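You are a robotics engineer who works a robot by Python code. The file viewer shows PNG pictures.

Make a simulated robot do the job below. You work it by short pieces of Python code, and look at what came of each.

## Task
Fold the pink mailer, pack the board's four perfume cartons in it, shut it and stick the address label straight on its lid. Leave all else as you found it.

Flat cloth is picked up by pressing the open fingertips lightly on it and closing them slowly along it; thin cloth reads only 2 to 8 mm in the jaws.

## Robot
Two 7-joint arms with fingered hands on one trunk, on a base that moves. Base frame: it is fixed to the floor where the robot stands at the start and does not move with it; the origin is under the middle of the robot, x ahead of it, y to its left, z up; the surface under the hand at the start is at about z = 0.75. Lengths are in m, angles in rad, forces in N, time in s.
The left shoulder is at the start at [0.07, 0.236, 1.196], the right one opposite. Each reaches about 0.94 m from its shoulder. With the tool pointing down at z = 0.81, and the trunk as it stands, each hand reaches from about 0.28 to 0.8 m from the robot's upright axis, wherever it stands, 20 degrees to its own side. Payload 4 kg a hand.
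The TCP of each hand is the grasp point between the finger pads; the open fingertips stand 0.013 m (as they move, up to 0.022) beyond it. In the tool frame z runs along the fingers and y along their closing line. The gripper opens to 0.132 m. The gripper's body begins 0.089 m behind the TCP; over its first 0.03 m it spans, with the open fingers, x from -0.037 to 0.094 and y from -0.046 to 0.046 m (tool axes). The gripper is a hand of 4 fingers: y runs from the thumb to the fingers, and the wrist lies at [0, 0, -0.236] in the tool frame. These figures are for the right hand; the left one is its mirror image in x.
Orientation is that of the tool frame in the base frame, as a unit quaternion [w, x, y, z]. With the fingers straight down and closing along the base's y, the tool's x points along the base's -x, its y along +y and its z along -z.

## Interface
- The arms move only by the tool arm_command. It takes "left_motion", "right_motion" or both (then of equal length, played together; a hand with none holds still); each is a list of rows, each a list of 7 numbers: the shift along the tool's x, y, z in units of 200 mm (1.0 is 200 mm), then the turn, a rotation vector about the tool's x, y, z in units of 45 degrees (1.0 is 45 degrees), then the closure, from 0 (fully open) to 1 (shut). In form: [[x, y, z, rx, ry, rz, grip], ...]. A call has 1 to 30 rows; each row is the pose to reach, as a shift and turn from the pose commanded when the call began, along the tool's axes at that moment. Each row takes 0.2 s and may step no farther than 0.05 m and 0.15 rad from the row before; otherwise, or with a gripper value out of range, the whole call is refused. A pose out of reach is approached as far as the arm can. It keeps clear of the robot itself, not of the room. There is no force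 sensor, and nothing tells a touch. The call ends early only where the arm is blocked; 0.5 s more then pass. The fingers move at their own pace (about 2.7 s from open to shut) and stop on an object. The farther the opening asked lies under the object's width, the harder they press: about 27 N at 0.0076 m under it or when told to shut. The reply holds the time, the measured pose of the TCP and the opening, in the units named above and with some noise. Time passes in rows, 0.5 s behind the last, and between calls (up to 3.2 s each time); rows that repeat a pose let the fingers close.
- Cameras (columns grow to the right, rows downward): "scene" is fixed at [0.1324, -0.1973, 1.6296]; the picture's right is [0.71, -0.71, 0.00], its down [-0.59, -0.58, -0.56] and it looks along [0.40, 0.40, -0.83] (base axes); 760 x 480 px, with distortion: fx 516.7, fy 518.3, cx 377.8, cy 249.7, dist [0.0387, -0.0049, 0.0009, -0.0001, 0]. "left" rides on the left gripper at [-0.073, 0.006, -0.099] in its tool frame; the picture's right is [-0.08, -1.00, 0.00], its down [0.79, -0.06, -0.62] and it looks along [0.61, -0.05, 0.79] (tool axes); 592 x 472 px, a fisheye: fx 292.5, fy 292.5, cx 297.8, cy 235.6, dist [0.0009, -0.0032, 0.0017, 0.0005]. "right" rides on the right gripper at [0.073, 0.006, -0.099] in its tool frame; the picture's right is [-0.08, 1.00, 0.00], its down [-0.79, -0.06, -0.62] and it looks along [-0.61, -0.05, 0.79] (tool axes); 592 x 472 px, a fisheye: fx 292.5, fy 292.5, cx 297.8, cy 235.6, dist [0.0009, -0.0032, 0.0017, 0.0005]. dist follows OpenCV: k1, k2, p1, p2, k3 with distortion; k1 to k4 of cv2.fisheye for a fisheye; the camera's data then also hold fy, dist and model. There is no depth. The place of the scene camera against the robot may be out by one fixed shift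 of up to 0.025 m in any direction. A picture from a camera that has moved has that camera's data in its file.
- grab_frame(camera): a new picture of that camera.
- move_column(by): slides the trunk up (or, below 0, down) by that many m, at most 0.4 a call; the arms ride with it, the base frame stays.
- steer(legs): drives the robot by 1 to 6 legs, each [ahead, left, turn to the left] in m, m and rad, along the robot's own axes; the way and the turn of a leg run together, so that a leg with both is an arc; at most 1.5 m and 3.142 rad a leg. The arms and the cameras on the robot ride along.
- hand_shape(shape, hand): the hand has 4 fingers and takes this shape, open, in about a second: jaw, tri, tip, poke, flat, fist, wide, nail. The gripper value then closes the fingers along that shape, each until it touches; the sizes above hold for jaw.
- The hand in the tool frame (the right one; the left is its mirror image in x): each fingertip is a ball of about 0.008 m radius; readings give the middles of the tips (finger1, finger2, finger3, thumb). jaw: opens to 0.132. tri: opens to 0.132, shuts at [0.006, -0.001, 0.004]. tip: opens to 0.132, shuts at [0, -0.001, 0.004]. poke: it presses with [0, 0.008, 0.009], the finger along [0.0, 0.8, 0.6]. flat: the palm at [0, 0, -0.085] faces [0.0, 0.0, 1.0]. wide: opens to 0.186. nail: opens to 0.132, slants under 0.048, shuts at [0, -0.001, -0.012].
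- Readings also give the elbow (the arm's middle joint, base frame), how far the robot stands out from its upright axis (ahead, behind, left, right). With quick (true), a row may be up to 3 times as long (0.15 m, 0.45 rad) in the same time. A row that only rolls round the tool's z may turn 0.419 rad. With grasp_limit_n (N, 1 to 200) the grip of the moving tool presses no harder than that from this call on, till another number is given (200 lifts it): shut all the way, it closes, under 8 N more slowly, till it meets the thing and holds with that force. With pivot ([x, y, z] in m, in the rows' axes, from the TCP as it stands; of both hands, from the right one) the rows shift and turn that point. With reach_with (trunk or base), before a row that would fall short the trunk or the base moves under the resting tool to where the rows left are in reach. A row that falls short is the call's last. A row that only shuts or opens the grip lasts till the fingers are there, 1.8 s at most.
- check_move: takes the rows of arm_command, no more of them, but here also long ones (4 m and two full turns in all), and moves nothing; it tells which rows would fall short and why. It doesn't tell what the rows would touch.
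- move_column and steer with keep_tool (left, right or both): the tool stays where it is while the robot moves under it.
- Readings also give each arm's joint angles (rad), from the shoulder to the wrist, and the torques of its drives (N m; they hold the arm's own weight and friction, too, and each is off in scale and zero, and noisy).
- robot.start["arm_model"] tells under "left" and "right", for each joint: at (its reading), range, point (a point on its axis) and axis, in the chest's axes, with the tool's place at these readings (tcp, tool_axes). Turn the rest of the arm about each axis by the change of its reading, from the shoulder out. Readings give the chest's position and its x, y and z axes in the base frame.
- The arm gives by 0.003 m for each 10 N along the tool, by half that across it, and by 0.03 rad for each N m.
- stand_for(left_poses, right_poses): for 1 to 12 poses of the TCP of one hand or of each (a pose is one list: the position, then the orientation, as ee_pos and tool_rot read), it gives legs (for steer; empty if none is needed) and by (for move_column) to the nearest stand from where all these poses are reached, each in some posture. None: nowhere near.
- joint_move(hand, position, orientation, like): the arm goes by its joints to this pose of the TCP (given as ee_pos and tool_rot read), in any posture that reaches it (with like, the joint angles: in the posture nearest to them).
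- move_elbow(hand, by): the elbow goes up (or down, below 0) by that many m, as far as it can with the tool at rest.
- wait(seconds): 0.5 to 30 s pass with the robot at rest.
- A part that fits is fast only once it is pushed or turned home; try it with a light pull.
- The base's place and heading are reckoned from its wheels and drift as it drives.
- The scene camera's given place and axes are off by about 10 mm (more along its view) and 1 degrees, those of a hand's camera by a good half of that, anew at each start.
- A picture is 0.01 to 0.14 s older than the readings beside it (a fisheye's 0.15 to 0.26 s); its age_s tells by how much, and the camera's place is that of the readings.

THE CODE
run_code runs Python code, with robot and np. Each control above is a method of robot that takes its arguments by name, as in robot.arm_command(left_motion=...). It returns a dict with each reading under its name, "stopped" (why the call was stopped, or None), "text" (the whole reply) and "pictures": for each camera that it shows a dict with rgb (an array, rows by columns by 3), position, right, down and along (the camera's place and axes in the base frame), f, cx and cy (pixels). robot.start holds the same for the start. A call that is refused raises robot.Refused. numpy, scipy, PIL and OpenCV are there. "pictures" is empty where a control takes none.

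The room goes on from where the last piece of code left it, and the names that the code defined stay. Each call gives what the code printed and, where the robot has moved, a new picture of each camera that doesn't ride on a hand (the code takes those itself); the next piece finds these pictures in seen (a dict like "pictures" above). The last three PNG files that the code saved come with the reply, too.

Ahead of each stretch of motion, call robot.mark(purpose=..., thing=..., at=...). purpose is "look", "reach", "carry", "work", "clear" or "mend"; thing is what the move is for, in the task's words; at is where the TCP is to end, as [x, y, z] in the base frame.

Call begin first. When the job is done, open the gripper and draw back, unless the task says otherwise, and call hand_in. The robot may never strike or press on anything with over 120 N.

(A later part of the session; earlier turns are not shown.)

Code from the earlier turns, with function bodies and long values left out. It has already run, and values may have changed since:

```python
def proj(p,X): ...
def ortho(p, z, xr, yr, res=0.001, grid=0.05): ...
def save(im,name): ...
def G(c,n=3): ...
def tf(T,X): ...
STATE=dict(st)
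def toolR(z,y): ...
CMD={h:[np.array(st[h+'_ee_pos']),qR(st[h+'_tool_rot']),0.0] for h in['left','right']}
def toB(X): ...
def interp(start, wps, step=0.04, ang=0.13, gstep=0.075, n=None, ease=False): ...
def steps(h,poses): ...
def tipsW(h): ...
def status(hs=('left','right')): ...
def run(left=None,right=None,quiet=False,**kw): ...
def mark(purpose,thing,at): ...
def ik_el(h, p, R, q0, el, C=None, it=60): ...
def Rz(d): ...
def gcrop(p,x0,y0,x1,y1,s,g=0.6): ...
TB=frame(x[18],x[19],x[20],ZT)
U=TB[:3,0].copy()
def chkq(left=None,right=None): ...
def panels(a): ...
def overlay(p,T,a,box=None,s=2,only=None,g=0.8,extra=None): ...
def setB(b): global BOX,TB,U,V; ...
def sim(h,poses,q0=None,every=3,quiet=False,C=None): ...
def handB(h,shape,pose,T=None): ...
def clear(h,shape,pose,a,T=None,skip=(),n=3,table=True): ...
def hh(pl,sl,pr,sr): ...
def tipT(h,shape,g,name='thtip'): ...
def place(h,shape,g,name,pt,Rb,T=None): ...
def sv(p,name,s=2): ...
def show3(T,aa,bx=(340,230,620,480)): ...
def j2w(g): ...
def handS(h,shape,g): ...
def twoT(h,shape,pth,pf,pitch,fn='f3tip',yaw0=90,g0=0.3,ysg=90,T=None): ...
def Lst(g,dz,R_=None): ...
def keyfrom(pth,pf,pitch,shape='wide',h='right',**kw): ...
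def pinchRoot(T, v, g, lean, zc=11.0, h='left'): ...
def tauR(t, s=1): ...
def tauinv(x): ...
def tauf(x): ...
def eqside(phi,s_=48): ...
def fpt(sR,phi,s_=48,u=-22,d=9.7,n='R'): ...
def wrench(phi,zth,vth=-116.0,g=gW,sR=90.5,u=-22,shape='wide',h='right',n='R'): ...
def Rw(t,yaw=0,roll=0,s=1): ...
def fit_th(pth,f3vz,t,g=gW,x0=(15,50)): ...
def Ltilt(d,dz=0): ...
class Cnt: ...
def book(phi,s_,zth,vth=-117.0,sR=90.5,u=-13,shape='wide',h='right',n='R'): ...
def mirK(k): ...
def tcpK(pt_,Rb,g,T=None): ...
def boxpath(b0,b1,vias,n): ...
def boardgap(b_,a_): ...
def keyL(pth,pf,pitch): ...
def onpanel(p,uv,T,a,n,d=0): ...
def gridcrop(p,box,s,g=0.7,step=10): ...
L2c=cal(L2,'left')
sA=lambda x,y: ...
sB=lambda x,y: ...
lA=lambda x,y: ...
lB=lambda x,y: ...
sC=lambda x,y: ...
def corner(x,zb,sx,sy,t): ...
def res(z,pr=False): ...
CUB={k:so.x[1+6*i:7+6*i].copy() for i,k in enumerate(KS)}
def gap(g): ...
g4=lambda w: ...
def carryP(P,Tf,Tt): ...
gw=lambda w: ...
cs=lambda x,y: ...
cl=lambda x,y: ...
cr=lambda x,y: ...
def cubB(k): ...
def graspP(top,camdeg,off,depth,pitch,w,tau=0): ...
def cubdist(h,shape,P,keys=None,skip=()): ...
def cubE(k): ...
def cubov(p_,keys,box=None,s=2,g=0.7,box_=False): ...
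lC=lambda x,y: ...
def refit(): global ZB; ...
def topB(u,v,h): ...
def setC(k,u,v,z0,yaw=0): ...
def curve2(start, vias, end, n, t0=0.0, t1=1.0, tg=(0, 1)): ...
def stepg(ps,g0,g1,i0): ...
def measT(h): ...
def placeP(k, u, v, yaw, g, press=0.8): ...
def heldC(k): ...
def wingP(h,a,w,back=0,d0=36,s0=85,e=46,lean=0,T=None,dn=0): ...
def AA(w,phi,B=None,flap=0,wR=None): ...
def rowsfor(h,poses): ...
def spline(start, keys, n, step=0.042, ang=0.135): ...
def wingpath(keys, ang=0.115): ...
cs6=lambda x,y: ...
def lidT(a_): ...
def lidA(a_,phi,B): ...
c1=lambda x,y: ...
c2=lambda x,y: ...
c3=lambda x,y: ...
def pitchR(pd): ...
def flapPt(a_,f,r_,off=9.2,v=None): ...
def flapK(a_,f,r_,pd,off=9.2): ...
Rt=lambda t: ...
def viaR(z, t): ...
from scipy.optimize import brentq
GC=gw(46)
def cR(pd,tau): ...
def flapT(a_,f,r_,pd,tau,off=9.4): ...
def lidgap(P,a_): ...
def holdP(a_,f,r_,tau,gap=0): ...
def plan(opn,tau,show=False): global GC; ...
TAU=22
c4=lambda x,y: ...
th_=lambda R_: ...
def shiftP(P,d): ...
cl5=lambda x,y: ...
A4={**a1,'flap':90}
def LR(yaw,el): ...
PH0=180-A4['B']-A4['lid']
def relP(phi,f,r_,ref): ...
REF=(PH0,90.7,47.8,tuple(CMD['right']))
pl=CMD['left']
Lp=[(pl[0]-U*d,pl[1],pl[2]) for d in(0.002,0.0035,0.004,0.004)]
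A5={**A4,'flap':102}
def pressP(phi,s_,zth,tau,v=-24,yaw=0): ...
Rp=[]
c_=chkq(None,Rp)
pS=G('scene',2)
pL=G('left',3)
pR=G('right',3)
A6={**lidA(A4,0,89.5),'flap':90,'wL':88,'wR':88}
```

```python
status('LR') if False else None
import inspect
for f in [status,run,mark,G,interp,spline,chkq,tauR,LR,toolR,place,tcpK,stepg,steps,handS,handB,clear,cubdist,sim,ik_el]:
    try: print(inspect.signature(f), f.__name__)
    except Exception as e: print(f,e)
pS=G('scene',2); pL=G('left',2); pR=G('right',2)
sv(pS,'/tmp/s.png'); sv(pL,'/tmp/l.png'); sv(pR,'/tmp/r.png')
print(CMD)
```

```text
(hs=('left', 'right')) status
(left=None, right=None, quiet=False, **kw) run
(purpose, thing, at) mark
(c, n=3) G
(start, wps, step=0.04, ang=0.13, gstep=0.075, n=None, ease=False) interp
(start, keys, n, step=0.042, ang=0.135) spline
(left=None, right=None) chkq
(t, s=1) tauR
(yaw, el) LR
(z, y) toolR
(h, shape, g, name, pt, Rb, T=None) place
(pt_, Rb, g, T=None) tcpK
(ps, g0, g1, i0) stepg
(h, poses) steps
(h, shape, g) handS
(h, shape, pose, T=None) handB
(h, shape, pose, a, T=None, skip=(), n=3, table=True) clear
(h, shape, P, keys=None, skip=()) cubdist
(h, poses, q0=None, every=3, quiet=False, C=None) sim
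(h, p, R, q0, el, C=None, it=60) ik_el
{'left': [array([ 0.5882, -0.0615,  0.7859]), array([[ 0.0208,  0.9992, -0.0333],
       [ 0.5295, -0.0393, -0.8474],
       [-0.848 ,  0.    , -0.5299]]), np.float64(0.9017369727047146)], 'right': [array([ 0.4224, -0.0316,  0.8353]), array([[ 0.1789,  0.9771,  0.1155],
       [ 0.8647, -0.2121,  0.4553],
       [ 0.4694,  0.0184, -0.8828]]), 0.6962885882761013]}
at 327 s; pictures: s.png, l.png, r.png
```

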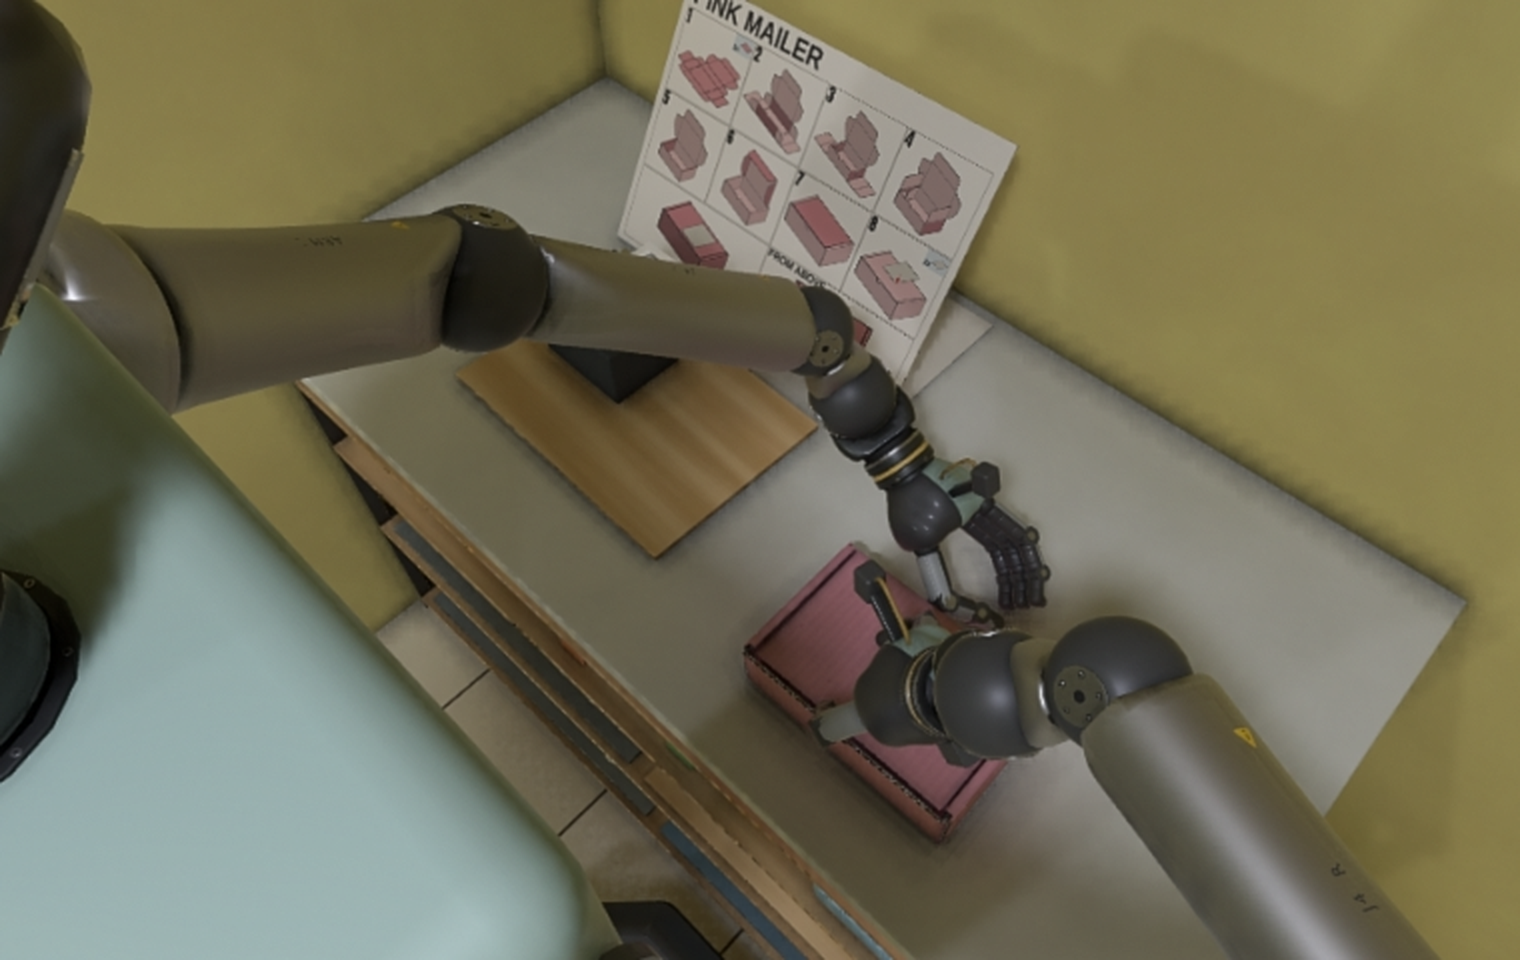

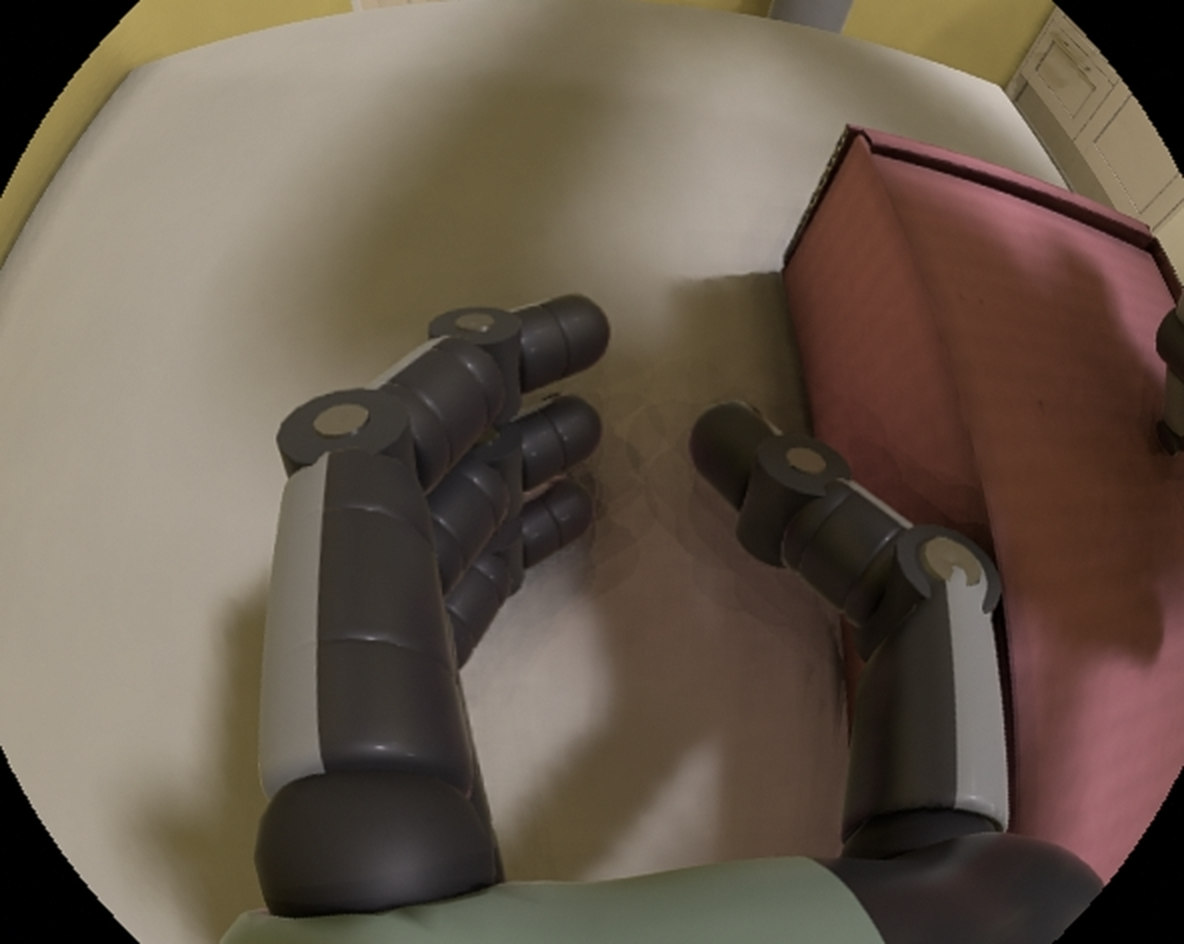

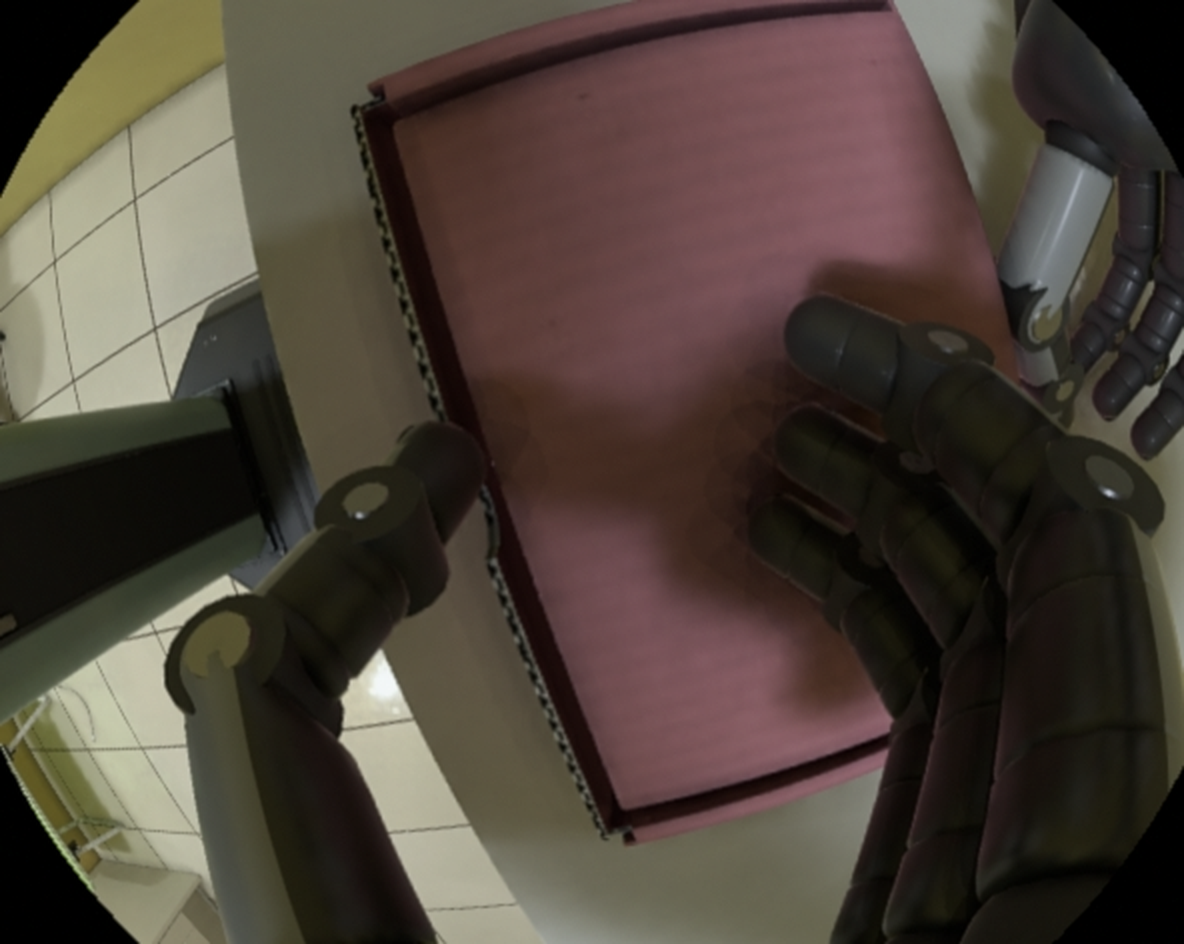

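```python
p,R,g=CMD['right']
tgt=p+np.array([0,-0.03,0.06])
ps=interp((p,R,g),[(p+np.array([0,0,0.012]),R,g,1),(tgt,R,g,2)])
print(len(ps), chkq(right=ps))
mark('clear','mailer lid',tgt)
r=run(right=ps)
pS=G('scene',3); pL=G('left',3); pR=G('right',3)
save(gcrop(pS,340,250,540,440,5,1.0) ,'/tmp/s.png'); sv(pL,'/tmp/l.png'); sv(pR,'/tmp/r.png')
```

```text
3 every row is in reach
["right joints allow a turn about the tool's z of: [0.175, -5.934]"]
t 328.5
right B [-40.5 -30.2 145.7] dev [-1.7 -3.4  2.3] rot dev [-0.  -0.1 -0.2] w 0.0559 g 0.696
   tips [[-0.7, -15.7, 152.6], [-4.1, -35.8, 141.3], [-8.4, -55.1, 130.1], [-77.7, -21.2, 143.1]]
   q [1.072, 0.85, -1.395, 2.161, -1.061, -0.323, 2.882] tau [15.23, 2.58, 7.9, 1.59, 0.95, 0.21, -0.09]
at 329 s; pictures: scene, s.png, l.png, r.png
```

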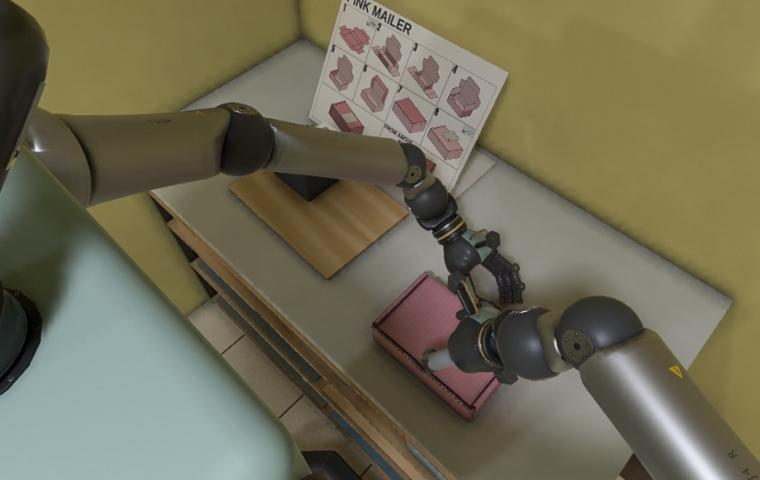

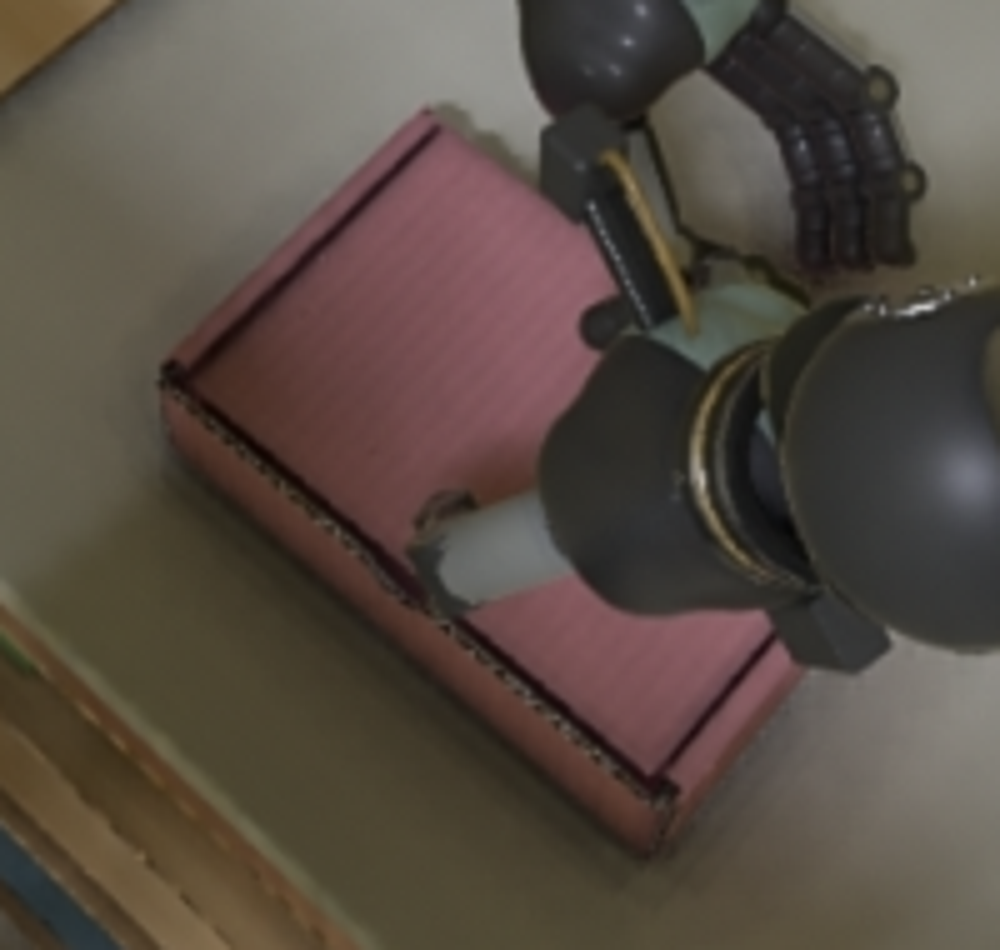

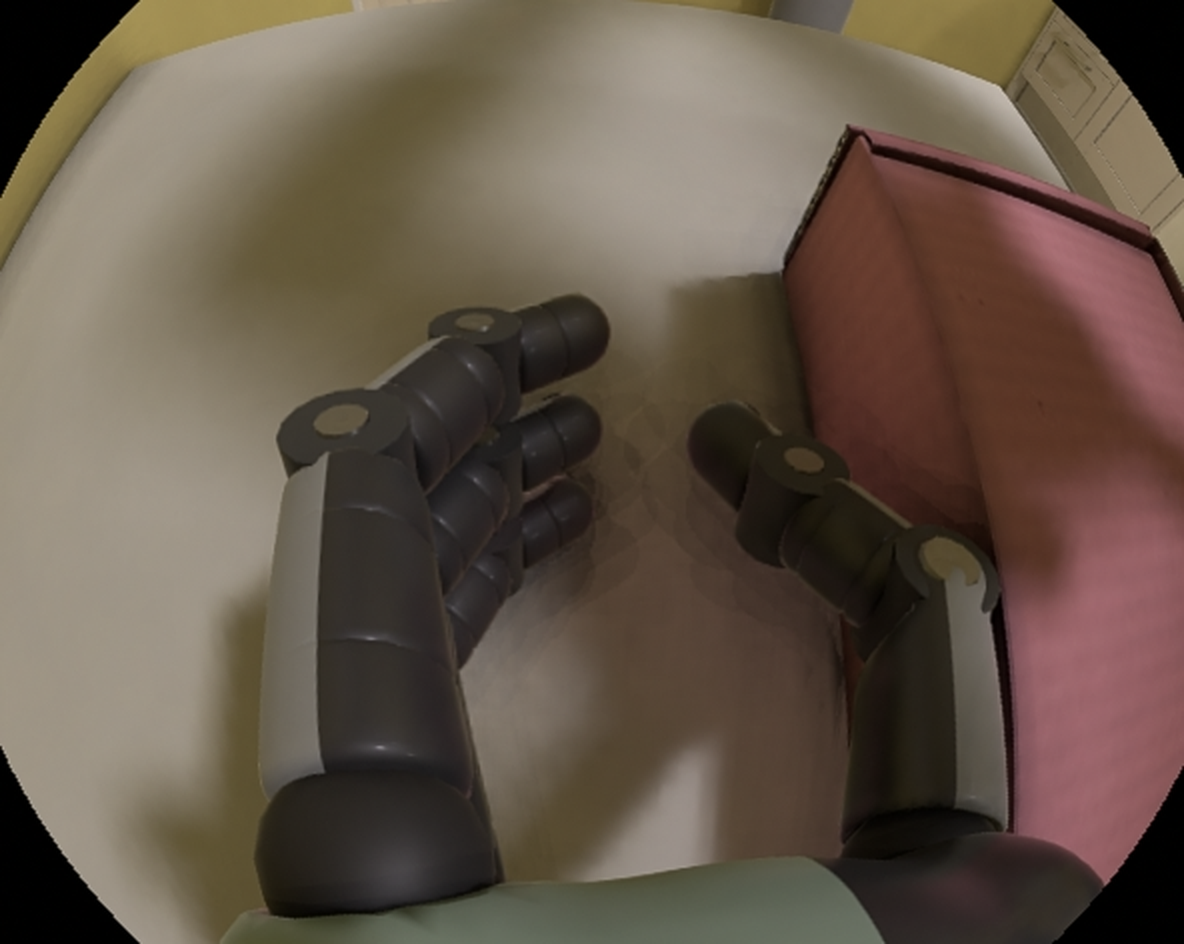

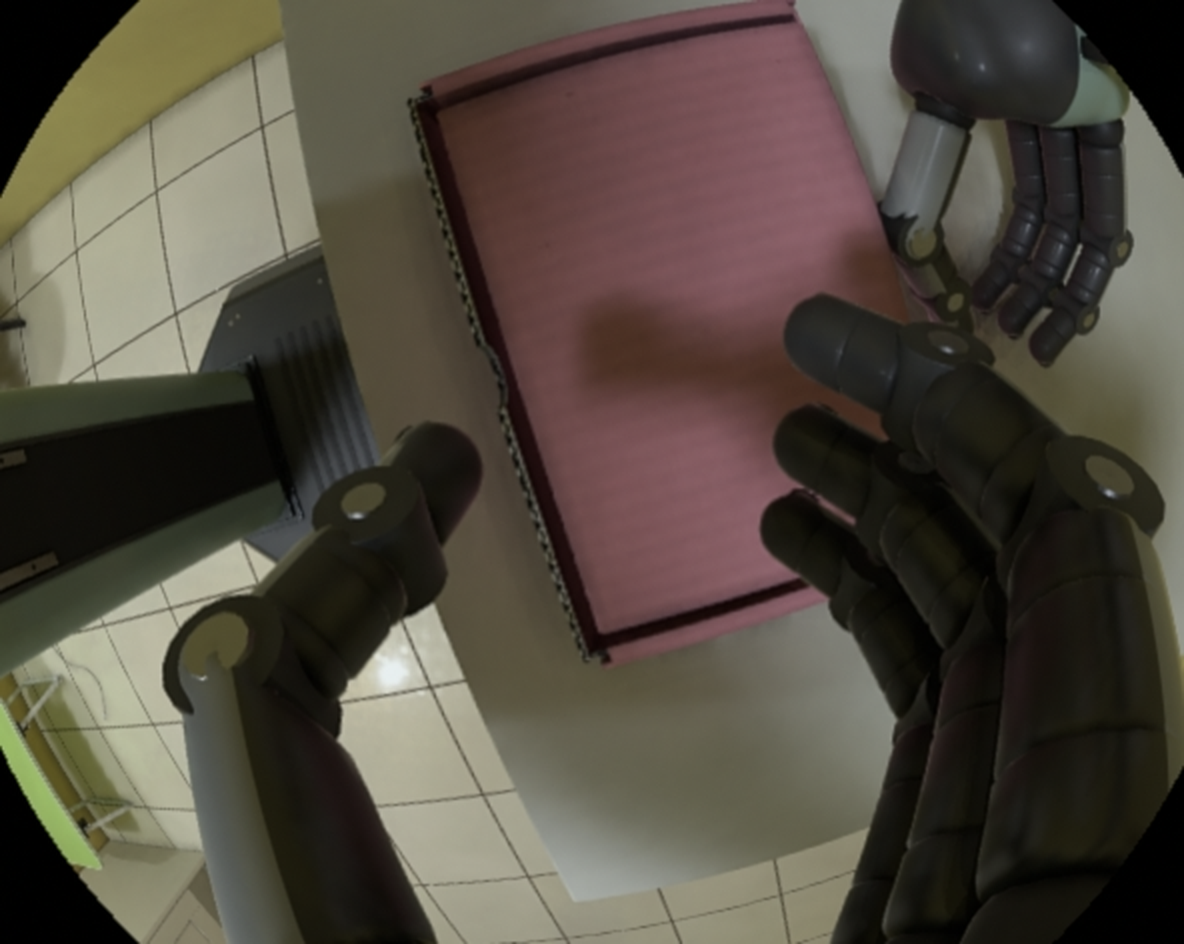

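```python
pR_shut=pR; pL_shut=pL; pS_shut=pS
from PIL import Image
ims=[]
for nm in ['pA','pB','pC','pD','L2c']:
    p=globals()[nm]
    print(nm,np.round(p['position'],3),np.round(p['along'],2), np.round(proj(p,np.array([0.598,0.44,0.8367])),1))
print(CUB)
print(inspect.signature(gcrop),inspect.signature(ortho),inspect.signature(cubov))
def cropat(p,P,w,h,s,g=1.0):
    uv=np.ravel(proj(p,np.array(P)))
    x0=int(max(0,min(uv[0]-w/2,p['rgb'].shape[1]-w)));y0=int(max(0,min(uv[1]-h/2,p['rgb'].shape[0]-h)))
    return gcrop(p,x0,y0,x0+w,y0+h,s,g),(x0,y0)
out=[]
for nm in ['pA','pB','pC','pD']:
    im,o=cropat(globals()[nm],[0.61,0.44,0.83],150,150,5); out.append(np.asarray(im)); print(o)
save(np.vstack([np.hstack(out[:2]),np.hstack(out[2:])]),'/tmp/a.png')
sv(L2c,'/tmp/b.png')
```

```text
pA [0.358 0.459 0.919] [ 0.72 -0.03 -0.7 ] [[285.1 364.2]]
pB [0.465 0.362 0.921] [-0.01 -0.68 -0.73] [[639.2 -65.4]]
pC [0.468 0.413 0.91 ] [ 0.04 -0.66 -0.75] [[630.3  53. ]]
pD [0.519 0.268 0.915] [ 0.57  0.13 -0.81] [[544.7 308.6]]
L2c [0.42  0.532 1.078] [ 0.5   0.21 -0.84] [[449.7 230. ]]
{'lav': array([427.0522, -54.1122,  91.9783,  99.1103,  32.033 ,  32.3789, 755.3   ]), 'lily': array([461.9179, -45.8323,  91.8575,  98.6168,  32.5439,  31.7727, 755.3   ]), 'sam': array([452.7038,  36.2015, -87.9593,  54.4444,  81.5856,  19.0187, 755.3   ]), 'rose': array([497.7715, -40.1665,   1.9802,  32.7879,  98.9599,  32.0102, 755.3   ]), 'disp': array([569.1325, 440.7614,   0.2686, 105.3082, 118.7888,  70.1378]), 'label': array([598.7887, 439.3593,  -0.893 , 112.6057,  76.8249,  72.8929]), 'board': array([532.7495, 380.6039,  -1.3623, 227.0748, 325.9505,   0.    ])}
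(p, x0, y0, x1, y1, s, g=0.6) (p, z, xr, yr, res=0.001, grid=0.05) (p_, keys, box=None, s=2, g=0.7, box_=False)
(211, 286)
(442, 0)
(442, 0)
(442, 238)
at 329 s; pictures: a.png, b.png
```

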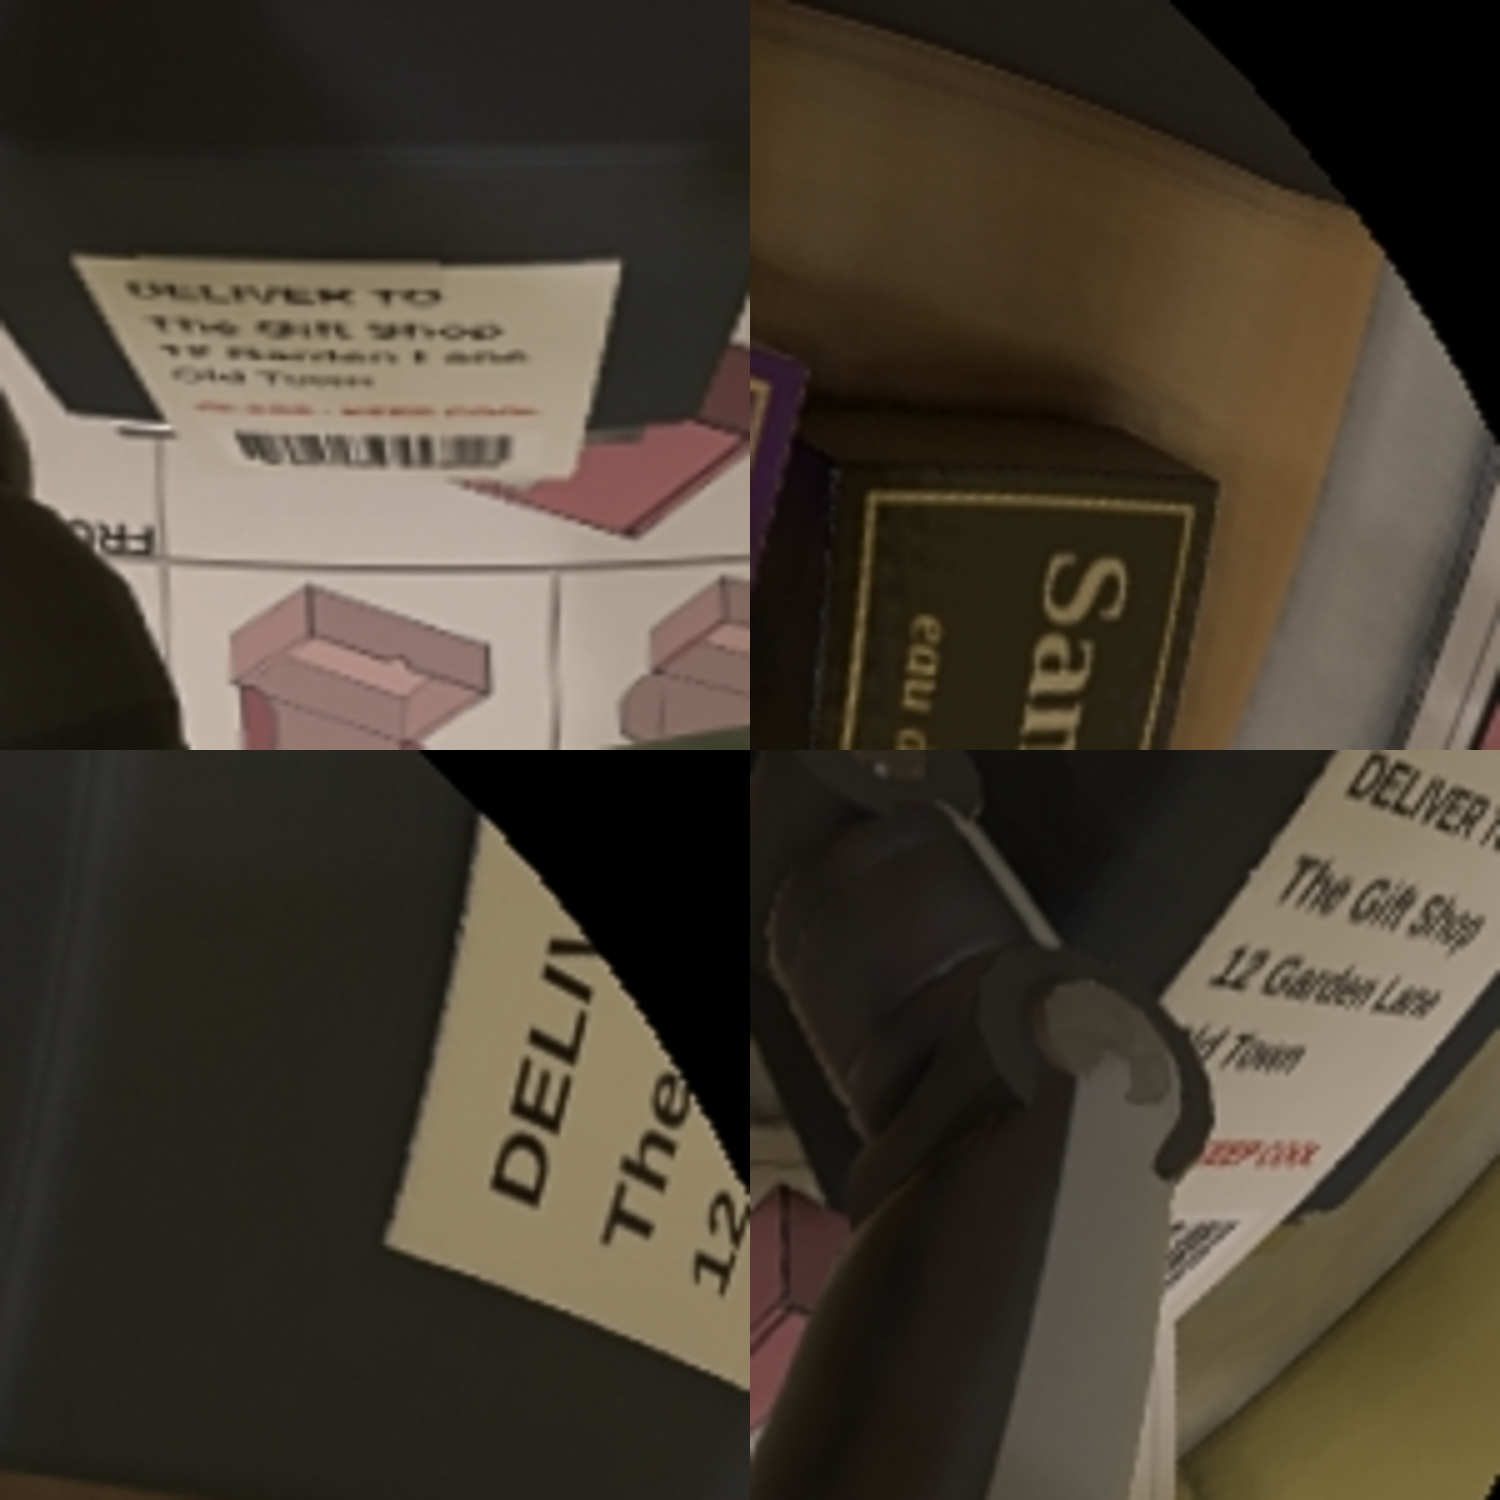

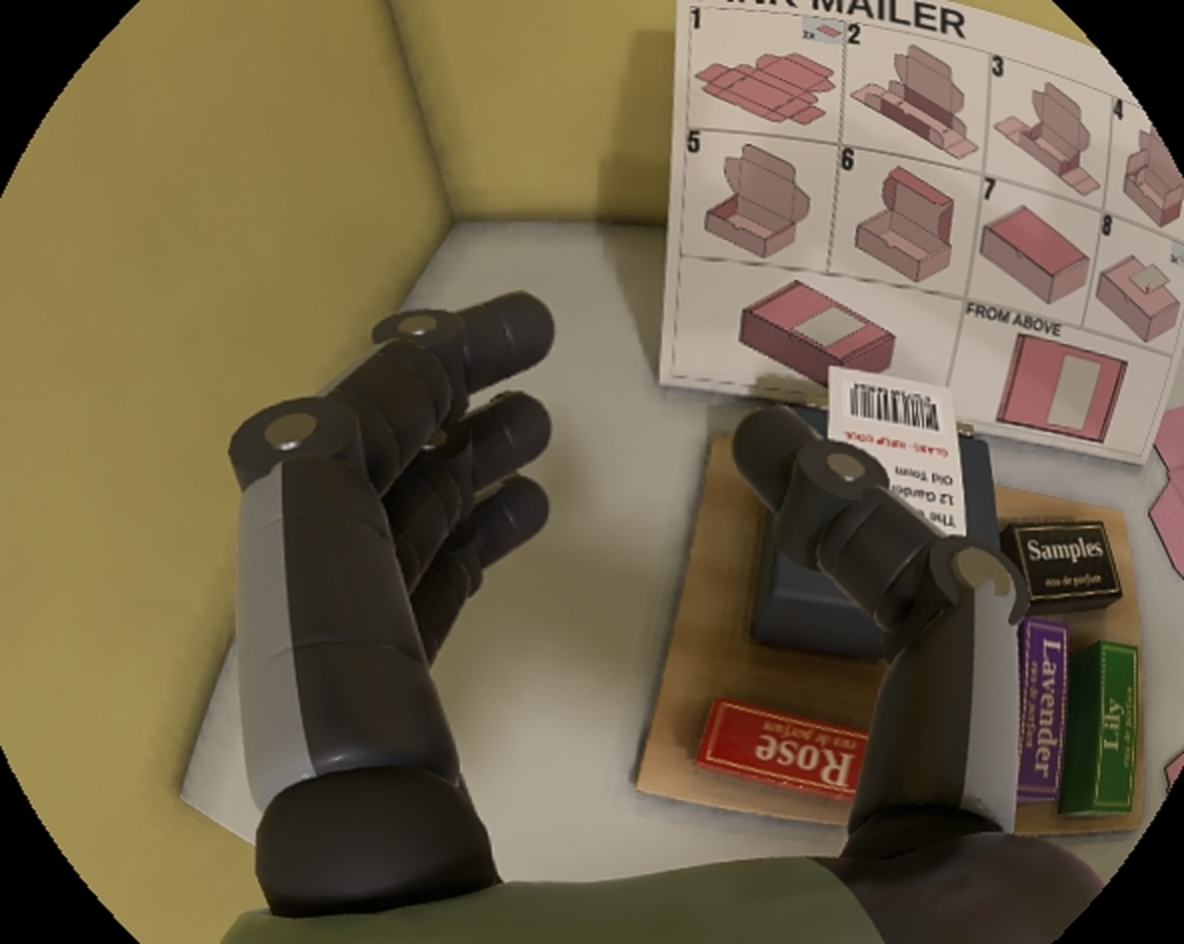

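```python
from scipy.spatial.transform import Rotation as Rot
def quat(R):
    q=Rot.from_matrix(R).as_quat(); return [q[3],q[0],q[1],q[2]]
print({k:v for k,v in STATE.items() if k not in('pictures','text')} if isinstance(STATE,dict) else STATE)
am=robot.start['arm_model']['right']
print(am)
RL=toolR([0,-1,0],[0,0,1]); RR=toolR([0,1,0],[0,0,1])
print(RL,RR)
for nm,kw in [('L',dict(left_poses=[[0.638,0.466,0.837]+quat(RL),[0.638,0.51,0.837]+quat(RL)])),('R',dict(right_poses=[[0.638,0.413,0.837]+quat(RR),[0.638,0.37,0.837]+quat(RR)]))]:
    r=robot.stand_for(**kw); print(nm,r.get('text'))
```

```text
{'stopped': None, 'time': 328.5, 'left_ee_pos': [0.5899, -0.0626, 0.7856], 'left_tool_rot': [0.337, 0.63, 0.606, -0.351], 'left_grip_width': 0.0179, 'left_shape': 'wide', 'left_fingertips': [[-0.0227, 0.0175, 0.0055], [0.0005, 0.0167, 0.007], [0.0231, 0.0173, 0.0062], [-0.0004, -0.0191, 0.0038]], 'left_joint angles': [0.981, 0.274, -1.489, 0.843, -0.679, 0.578, 2.047], 'left_joint torques': [20.39, -1.54, 5.21, 2.67, 0.94, 0.6, -0.1], 'left_elbow': [0.3549, 0.3002, 1.1077], 'right_ee_pos': [0.4207, -0.065, 0.8976], 'right_tool_rot': [-0.144, 0.755, 0.61, 0.195], 'right_grip_width': 0.0559, 'right_shape': 'wide', 'right_fingertips': [[0.0228, 0.036, 0.0052], [-0.0005, 0.0366, 0.0056], [-0.0232, 0.0363, 0.0062], [0.0, -0.0383, 0.0021]], 'right_joint angles': [1.072, 0.85, -1.395, 2.161, -1.061, -0.323, 2.882], 'right_joint torques': [15.23, 2.58, 7.9, 1.59, 0.95, 0.21, -0.09], 'right_elbow': [0.2918, -0.4761, 1.1784], 'trunk travel left (down, up)': [-0.775, 0.165], 'robot x, y, heading': [-0.0018, 0.0005, 0.0], 'stands out': [0.651, 0.288, 0.372, 0.548], 'chest position': [0.0054, -0.0002, 1.2955], 'chest axes': [[1.0, 0.0, -0.0037], [0.0, 1.0, 0.0006], [0.0037, -0.0006, 1.0]],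 'arm_model': {'left': {'at': [2.61503, 0.21031, 1.83207, 2.02703, 0.599, 0.67352, -2.45376], 'range': [[-1.15192, 2.96706], [-0.40143, 2.56563], [-2.56563, 2.56563], [0.03491, 2.51327], [-1.46608, 1.46608], [-2.00713, 2.00713], [-3.00197, 3.00197]], 'point': [[0.0661, 0.1607, 0.0007], [0.0661, 0.2339, 0.0008], [0.117, 0.2555, 0.0891], [0.2397, 0.3357, 0.2856], [0.2258, 0.5667, 0.1246], [0.2572, 0.6046, 0.0635], [0.2575, 0.6047, 0.0085]], 'axis': [[0.0, -1.0, -0.0013], [-0.8662, -0.0007, 0.4998], [-0.4888, -0.2077, -0.8473], [-0.8637, 0.2521, 0.4364], [-0.4929, -0.6029, -0.6273], [-0.7725, 0.635, -0.0032], [-0.0054, -0.0015, 1.0]], 'slides': [False, False, False, False, False, False, False], 'tcp': [0.2585, 0.605, -0.1728], 'tool_axes': [[-1.0, 0.0002, -0.0054], [0.0002, 1.0, 0.0015], [0.0054, 0.0015, -1.0]]}, 'right': {'at': [1.88164, 0.25569, -1.78163, 1.5029, -1.46084, 0.30631, 1.23308], 'range': [[-1.15192, 2.96706], [-0.40143, 2.56563], [-2.56563, 2.56563], [0.03491, 2.51327], [-1.46608, 1.46608], [-2.00713, 2.00713], [-3.00197, 3.00197]], 'point': [[0.0661, -0.1639, 0.0003], [0.0661, -0.2371, 0.0002], [0.162, -0.2635, 0.0313], [0.3952, -0.2954, 0.1001], [0.5247, -0.0457, 0.0814], [0.5474, -0.0534, 0.0067], [0.5477, -0.0533, -0.0483]], 'axis': [[0.0, -1.0, -0.0013], [0.3089, 0.0013, -0.9511], [0.9202, -0.2534, 0.2985], [-0.2517, 0.2011, 0.9467], [0.8977, -0.317, 0.3061], [0.3318, 0.9433, 0.0037], [0.0058, 0.0019, -1.0]], 'slides': [False, False, False, False, False, False, False], 'tcp': [0.5488, -0.053, -0.2296], 'tool_axes': [[-1.0, 0.0005, -0.0058], [0.0005, 1.0, 0.0019], [0.0058, 0.0019, -1.0]]}}, "left joints allow a turn about the tool's z of": [6.109, -2.094], "right joints allow a turn about the tool's z of": [0.175, -5.934]}
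{'at': [1.88164, 0.25569, -1.78163, 1.5029, -1.46084, 0.30631, 1.23308], 'range': [[-1.15192, 2.96706], [-0.40143, 2.56563], [-2.56563, 2.56563], [0.03491, 2.51327], [-1.46608, 1.46608], [-2.00713, 2.00713], [-3.00197, 3.00197]], 'point': [[0.0661, -0.1639, 0.0003], [0.0661, -0.2371, 0.0002], [0.162, -0.2635, 0.0313], [0.3952, -0.2954, 0.1001], [0.5247, -0.0457, 0.0814], [0.5474, -0.0534, 0.0067], [0.5477, -0.0533, -0.0483]], 'axis': [[0.0, -1.0, -0.0013], [0.3089, 0.0013, -0.9511], [0.9202, -0.2534, 0.2985], [-0.2517, 0.2011, 0.9467], [0.8977, -0.317, 0.3061], [0.3318, 0.9433, 0.0037], [0.0058, 0.0019, -1.0]], 'slides': [False, False, False, False, False, False, False], 'tcp': [0.5488, -0.053, -0.2296], 'tool_axes': [[-1.0, 0.0005, -0.0058], [0.0005, 1.0, 0.0019], [0.0058, 0.0019, -1.0]]}
[[ 1.  0.  0.]
 [ 0.  0. -1.]
 [-0.  1.  0.]] [[-1.  0.  0.]
 [ 0.  0.  1.]
 [ 0.  1.  0.]]
L legs: [[0.0, 0.3, 0.0], [0.0, 0.0, -0.262]]
by: -0.4
R legs: [[0.0, 0.075, 0.0], [0.0, 0.0, 0.524]]
by: -0.3
at 329 s; pictures: scene
```

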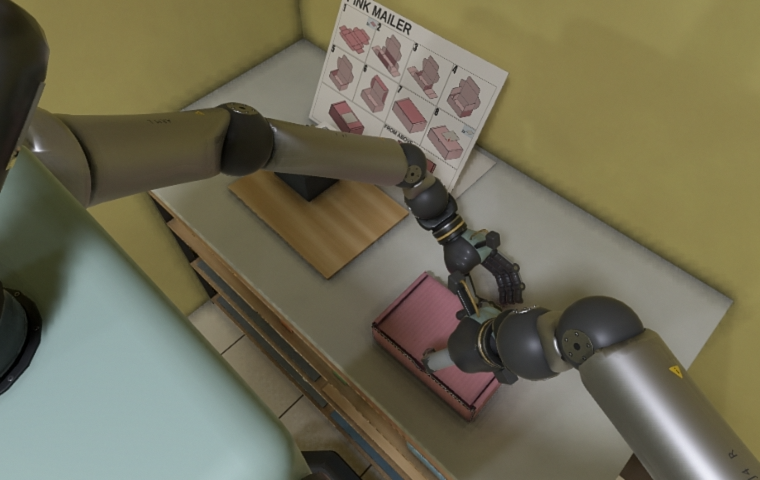

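```python
from scipy.optimize import least_squares
AM=robot.start['arm_model']
def fk2(h,q,C):
    m=AM[h]; pts=np.array(m['point'],float); ax=np.array(m['axis'],float); dq=np.array(q)-np.array(m['at'])
    Rm=np.eye(3); t=np.zeros(3); P=[]
    for i in range(7):
        P.append(Rm@pts[i]+t)
        Ri=Rot.from_rotvec(ax[i]/np.linalg.norm(ax[i])*dq[i]).as_matrix()
        t=Rm@(pts[i]-Ri@pts[i])+t; Rm=Rm@Ri
    p=Rm@np.array(m['tcp'])+t; R=Rm@np.array(m['tool_axes']).T
    return p+C,R,np.array(P)+C
C0=np.array(STATE['chest position'])
for h in ['left','right']:
    p,R,P=fk2(h,STATE[h+'_joint angles'],C0); print(np.round(p,4),STATE[h+'_ee_pos'],np.round(P[3],3),STATE[h+'_elbow'], np.round(np.degrees(Rot.from_matrix(R@CMD[h][1].T).as_rotvec()),1))
def ik2(h,p,R,q0,C,w=0.003):
    rg=np.array(AM[h]['range']); q0=np.clip(q0,rg[:,0]+0.051,rg[:,1]-0.051)
    def f(q):
        pp,RR_,_=fk2(h,q,C); return np.r_[pp-p,0.2*Rot.from_matrix(RR_@R.T).as_rotvec(),w*(q-q0)]
    s=least_squares(f,q0,bounds=(rg[:,0]+0.05,rg[:,1]-0.05)); e=f(s.x)
    return s.x,np.linalg.norm(e[:6])*1000
def RP(yaw,pitch):  # right hand pointing +y, turned by yaw toward +x, pitched down; fingers on top
    y,p=np.radians([yaw,pitch]); d=np.array([np.sin(y),np.cos(y),0])
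    return toolR(d*np.cos(p)+np.array([0,0,-np.sin(p)]), d*np.sin(p)+np.array([0,0,np.cos(p)]))
qR=np.array(STATE['right_joint angles']); qs=qR.copy(); qs[6]-=1.5
for yaw,pitch in [(0,15),(10,20),(15,25)]:
  for dz in [0,-0.1,-0.2]:
    for dy in [0.15,0.2,0.25,0.3]:
        C=C0+[0,dy,dz]; q,e=ik2('right',np.array([0.64,0.417,0.837]),RP(yaw,pitch),qs,C)
        if e<3: print(yaw,pitch,dz,dy,np.round(q,2),round(e,1),np.round(fk2('right',q,C)[2][3],3))
```

```text
[ 0.5889 -0.0632  0.7901] [0.5899, -0.0626, 0.7856] [0.358 0.298 1.109] [0.3549, 0.3002, 1.1077] [-0.2 -0.3 -0. ]
[ 0.4204 -0.0651  0.9003] [0.4207, -0.065, 0.8976] [ 0.296 -0.478  1.18 ] [0.2918, -0.4761, 1.1784] [ 0.1 -0.5 -0.2]
0 15 0 0.3 [ 1.    0.02 -1.72  0.4  -0.15  1.04  0.88] 1.0 [0.363 0.087 1.106]
0 15 -0.1 0.15 [ 1.13 -0.16 -1.64  0.5  -0.24  0.79  0.97] 0.7 [ 0.378 -0.003  1.051]
0 15 -0.1 0.2 [ 1.12  0.02 -1.54  0.71 -0.36  0.73  0.86] 0.4 [ 0.385 -0.013  1.045]
0 15 -0.1 0.25 [ 1.1   0.16 -1.49  0.84 -0.42  0.72  0.81] 0.3 [ 0.384 -0.011  1.042]
0 15 -0.1 0.3 [ 1.09  0.27 -1.47  0.92 -0.46  0.75  0.77] 0.3 [ 0.378 -0.001  1.042]
0 15 -0.2 0.15 [ 1.22  0.   -1.42  0.85 -0.47  0.57  0.93] 0.3 [ 0.4   -0.057  0.983]
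0 15 -0.2 0.2 [ 1.2   0.14 -1.37  0.99 -0.53  0.56  0.9 ] 0.2 [ 0.398 -0.055  0.975]
0 15 -0.2 0.25 [ 1.18  0.26 -1.34  1.09 -0.57  0.57  0.87] 0.2 [ 0.392 -0.048  0.972]
0 15 -0.2 0.3 [ 1.16  0.37 -1.32  1.16 -0.6   0.61  0.85] 0.2 [ 0.382 -0.035  0.972]
10 20 0 0.15 [ 0.98 -0.28 -1.74  0.27 -0.08  0.69  1.03] 2.2 [0.34  0.039 1.112]
10 20 0 0.2 [ 0.97 -0.05 -1.56  0.59 -0.25  0.57  0.83] 0.4 [0.358 0.01  1.103]
10 20 0 0.25 [ 0.96  0.11 -1.5   0.76 -0.3   0.55  0.78] 0.3 [0.358 0.007 1.097]
10 20 0 0.3 [ 0.94  0.23 -1.47  0.86 -0.34  0.57  0.74] 0.3 [0.354 0.014 1.097]
10 20 -0.1 0.15 [ 1.07 -0.01 -1.43  0.87 -0.38  0.34  0.89] 0.2 [ 0.378 -0.054  1.033]
10 20 -0.1 0.2 [ 1.04  0.14 -1.39  1.01 -0.42  0.33  0.86] 0.2 [ 0.376 -0.053  1.026]
10 20 -0.1 0.25 [ 1.02  0.26 -1.36  1.12 -0.45  0.34  0.85] 0.2 [ 0.369 -0.047  1.024]
10 20 -0.1 0.3 [ 1.01  0.37 -1.34  1.19 -0.48  0.38  0.83] 0.1 [ 0.359 -0.036  1.025]
10 20 -0.2 0.15 [ 1.17  0.08 -1.33  1.1  -0.5   0.2   0.99] 0.1 [ 0.396 -0.084  0.967]
10 20 -0.2 0.2 [ 1.14  0.21 -1.29  1.22 -0.54  0.21  0.99] 0.1 [ 0.39  -0.079  0.961]
10 20 -0.2 0.25 [ 1.12  0.33 -1.26  1.32 -0.56  0.24  0.98] 0.1 [ 0.381 -0.071  0.958]
10 20 -0.2 0.3 [ 1.11  0.44 -1.24  1.38 -0.59  0.28  0.97] 0.1 [ 0.368 -0.059  0.959]
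15 25 0 0.15 [ 0.99 -0.15 -1.57  0.58 -0.25  0.37  0.9 ] 0.4 [ 0.355 -0.004  1.11 ]
15 25 0 0.2 [ 0.96  0.03 -1.49  0.79 -0.3   0.32  0.84] 0.3 [ 0.359 -0.014  1.099]
15 25 0 0.25 [ 0.94  0.16 -1.45  0.93 -0.34  0.32  0.81] 0.2 [ 0.356 -0.013  1.095]
15 25 0 0.3 [ 0.93  0.28 -1.43  1.02 -0.37  0.34  0.79] 0.2 [ 0.349 -0.005  1.095]
15 25 -0.1 0.15 [ 1.07  0.02 -1.42  0.99 -0.41  0.14  0.95] 0.2 [ 0.38  -0.063  1.034]
15 25 -0.1 0.2 [ 1.05  0.16 -1.38  1.12 -0.44  0.13  0.93] 0.1 [ 0.376 -0.062  1.028]
15 25 -0.1 0.25 [ 1.03  0.28 -1.35  1.23 -0.47  0.15  0.92] 0.1 [ 0.368 -0.055  1.026]
15 25 -0.1 0.3 [ 1.01  0.4  -1.33  1.3  -0.49  0.19  0.91] 0.1 [ 0.357 -0.044  1.027]
15 25 -0.2 0.15 [ 1.19  0.08 -1.33  1.18 -0.54  0.03  1.08] 0.1 [ 0.398 -0.085  0.973]
15 25 -0.2 0.2 [ 1.16  0.21 -1.29  1.3  -0.57  0.04  1.07] 0.1 [ 0.393 -0.081  0.967]
15 25 -0.2 0.25 [ 1.14  0.34 -1.27  1.4  -0.6   0.06  1.07] 0.1 [ 0.383 -0.074  0.964]
15 25 -0.2 0.3 [ 1.12  0.45 -1.24  1.47 -0.62  0.11  1.06] 0.1 [ 0.37  -0.063  0.965]
at 329 s; pictures: none, as the robot has not moved
```

```python
p,R,g=CMD['left']
parkL=np.array([0.55,0.26,1.03])
keys=[(p+[0.007,0.004,0.008],R,g),(p+[0.012,0.04,0.06],LR(0,34),g),(np.array([0.585,0.10,0.94]),LR(8,42),g),(parkL,LR(18,52),g)]
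psL=interp((p,R,g),[keys[0]+(1,)])+spline(keys[0],keys[1:],11)
print(len(psL),steps('left',psL),chkq(left=psL))
out=sim('left',psL)
for P in psL:
    print(np.round(P[0],3),clear('left','wide',P,A6,n=1), hh(P,'wide',CMD['right'],'wide'))
```

```text
12 (np.float64(0.03754314350863767), np.float64(0.04856891375603386)) every row is in reach
0 [ 0.99  0.26 -1.46  0.8  -0.73  0.59  2.01] 0.0 elbow [0.36 0.29 1.11]
3 [ 0.98  0.55 -1.21  1.24 -0.92  0.32  2.13] 0.0 elbow [0.34 0.39 1.13]
6 [ 0.98  0.8  -1.08  1.54 -1.04  0.23  2.31] 0.0 elbow [0.3  0.46 1.16]
9 [ 1.08  1.03 -1.07  1.71 -1.12  0.26  2.45] 0.0 elbow [0.26 0.52 1.22]
11 [ 1.2   1.19 -1.13  1.77 -1.17  0.31  2.5 ] 0.0 elbow [0.22 0.54 1.25]
Traceback (most recent call last):
  File "code222", line 8, in <module>
    print(np.round(P[0],3),clear('left','wide',P,A6,n=1), hh(P,'wide',CMD['right'],'wide'))
                                                          ~~^^^^^^^^^^^^^^^^^^^^^^^^^^^^^^
  File "code66", line 47, in hh
    A_,ra,Na=handB('left',sl,pl[min(i,len(pl)-1)]); B_,rb,Nb=handB('right',sr,pr[min(i,len(pr)-1)])
             ~~~~~^^^^^^^^^^^^^^^^^^^^^^^^^^^^^^^^
  File "code66", line 28, in handB
    W=pose[0]+S[:,:3]/1000@pose[1].T; return (W-T[:3,3])@T[:3,:3]*1000,S[:,3],N_
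              ~~~~~~~~~~~~^~~~~~~~~~
ValueError: matmul: Input operand 1 does not have enough dimensions (has 0, gufunc core with signature (n?,k),(k,m?)->(n?,m?) requires 1)
at 329 s; pictures: scene
```

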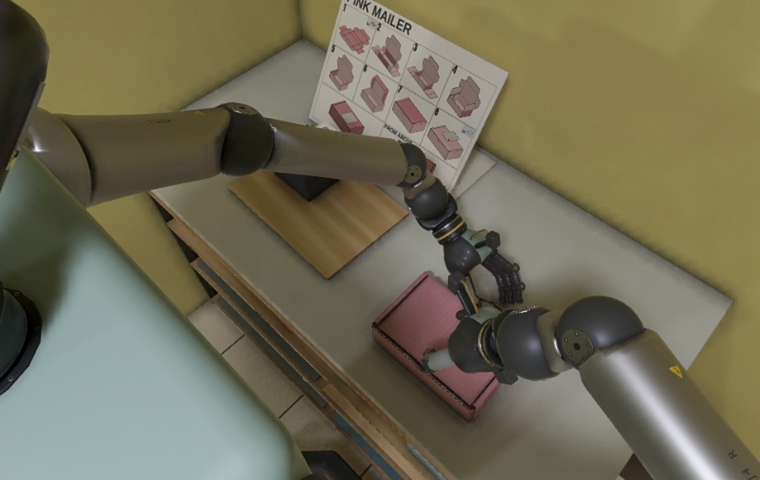

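```python
p,R,g=CMD['left']
parkL=np.array([0.61,0.13,1.05])
keys=[(p+[0.007,0.004,0.008],R,g),(p+[0.013,0.035,0.065],LR(0,34),g),(np.array([0.608,0.05,0.945]),LR(5,38),g),(parkL,LR(10,42),g)]
psL=interp((p,R,g),[keys[0]+(1,)])+spline(keys[0],keys[1:],8)
print(len(psL),steps('left',psL),chkq(left=psL))
out=sim('left',psL)
print(hh(psL,'wide',[CMD['right']],'wide'))
for P in psL:
    print(np.round(P[0],3),clear('left','wide',P,A6,n=1))
```

```text
9 (np.float64(0.04008156326270686), np.float64(0.036640095312629364)) every row is in reach
0 [ 0.99  0.26 -1.46  0.8  -0.73  0.59  2.01] 0.0 elbow [0.36 0.29 1.11]
3 [ 1.    0.54 -1.2   1.23 -0.93  0.33  2.15] 0.0 elbow [0.34 0.39 1.14]
6 [ 1.09  0.74 -1.08  1.47 -1.07  0.29  2.33] 0.0 elbow [0.32 0.45 1.18]
8 [ 1.22  0.86 -1.1   1.55 -1.14  0.34  2.45] 0.0 elbow [0.31 0.48 1.22]
(93.2, 1, 'thP', 'f1tip')
[ 0.595 -0.058  0.794] [('B', (6.5, 'thP'))]
[ 0.599 -0.039  0.829] [('lid', (31.6, 'thP'))]
[ 0.602 -0.018  0.863] [('B', (58.7, 'thtip'))]
[0.605 0.006 0.894] [('lid', (83.4, 'thtip'))]
[0.607 0.033 0.924] [('lid', (110.0, 'thtip'))]
[0.608 0.058 0.955] [('lid', (138.3, 'thtip'))]
[0.609 0.082 0.986] [('sL', (167.5, 'thtip'))]
[0.61  0.106 1.018] [('sL', (199.4, 'f3tip'))]
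[0.61 0.13 1.05] [('sL', (233.8, 'f3tip'))]
at 329 s; pictures: scene
```

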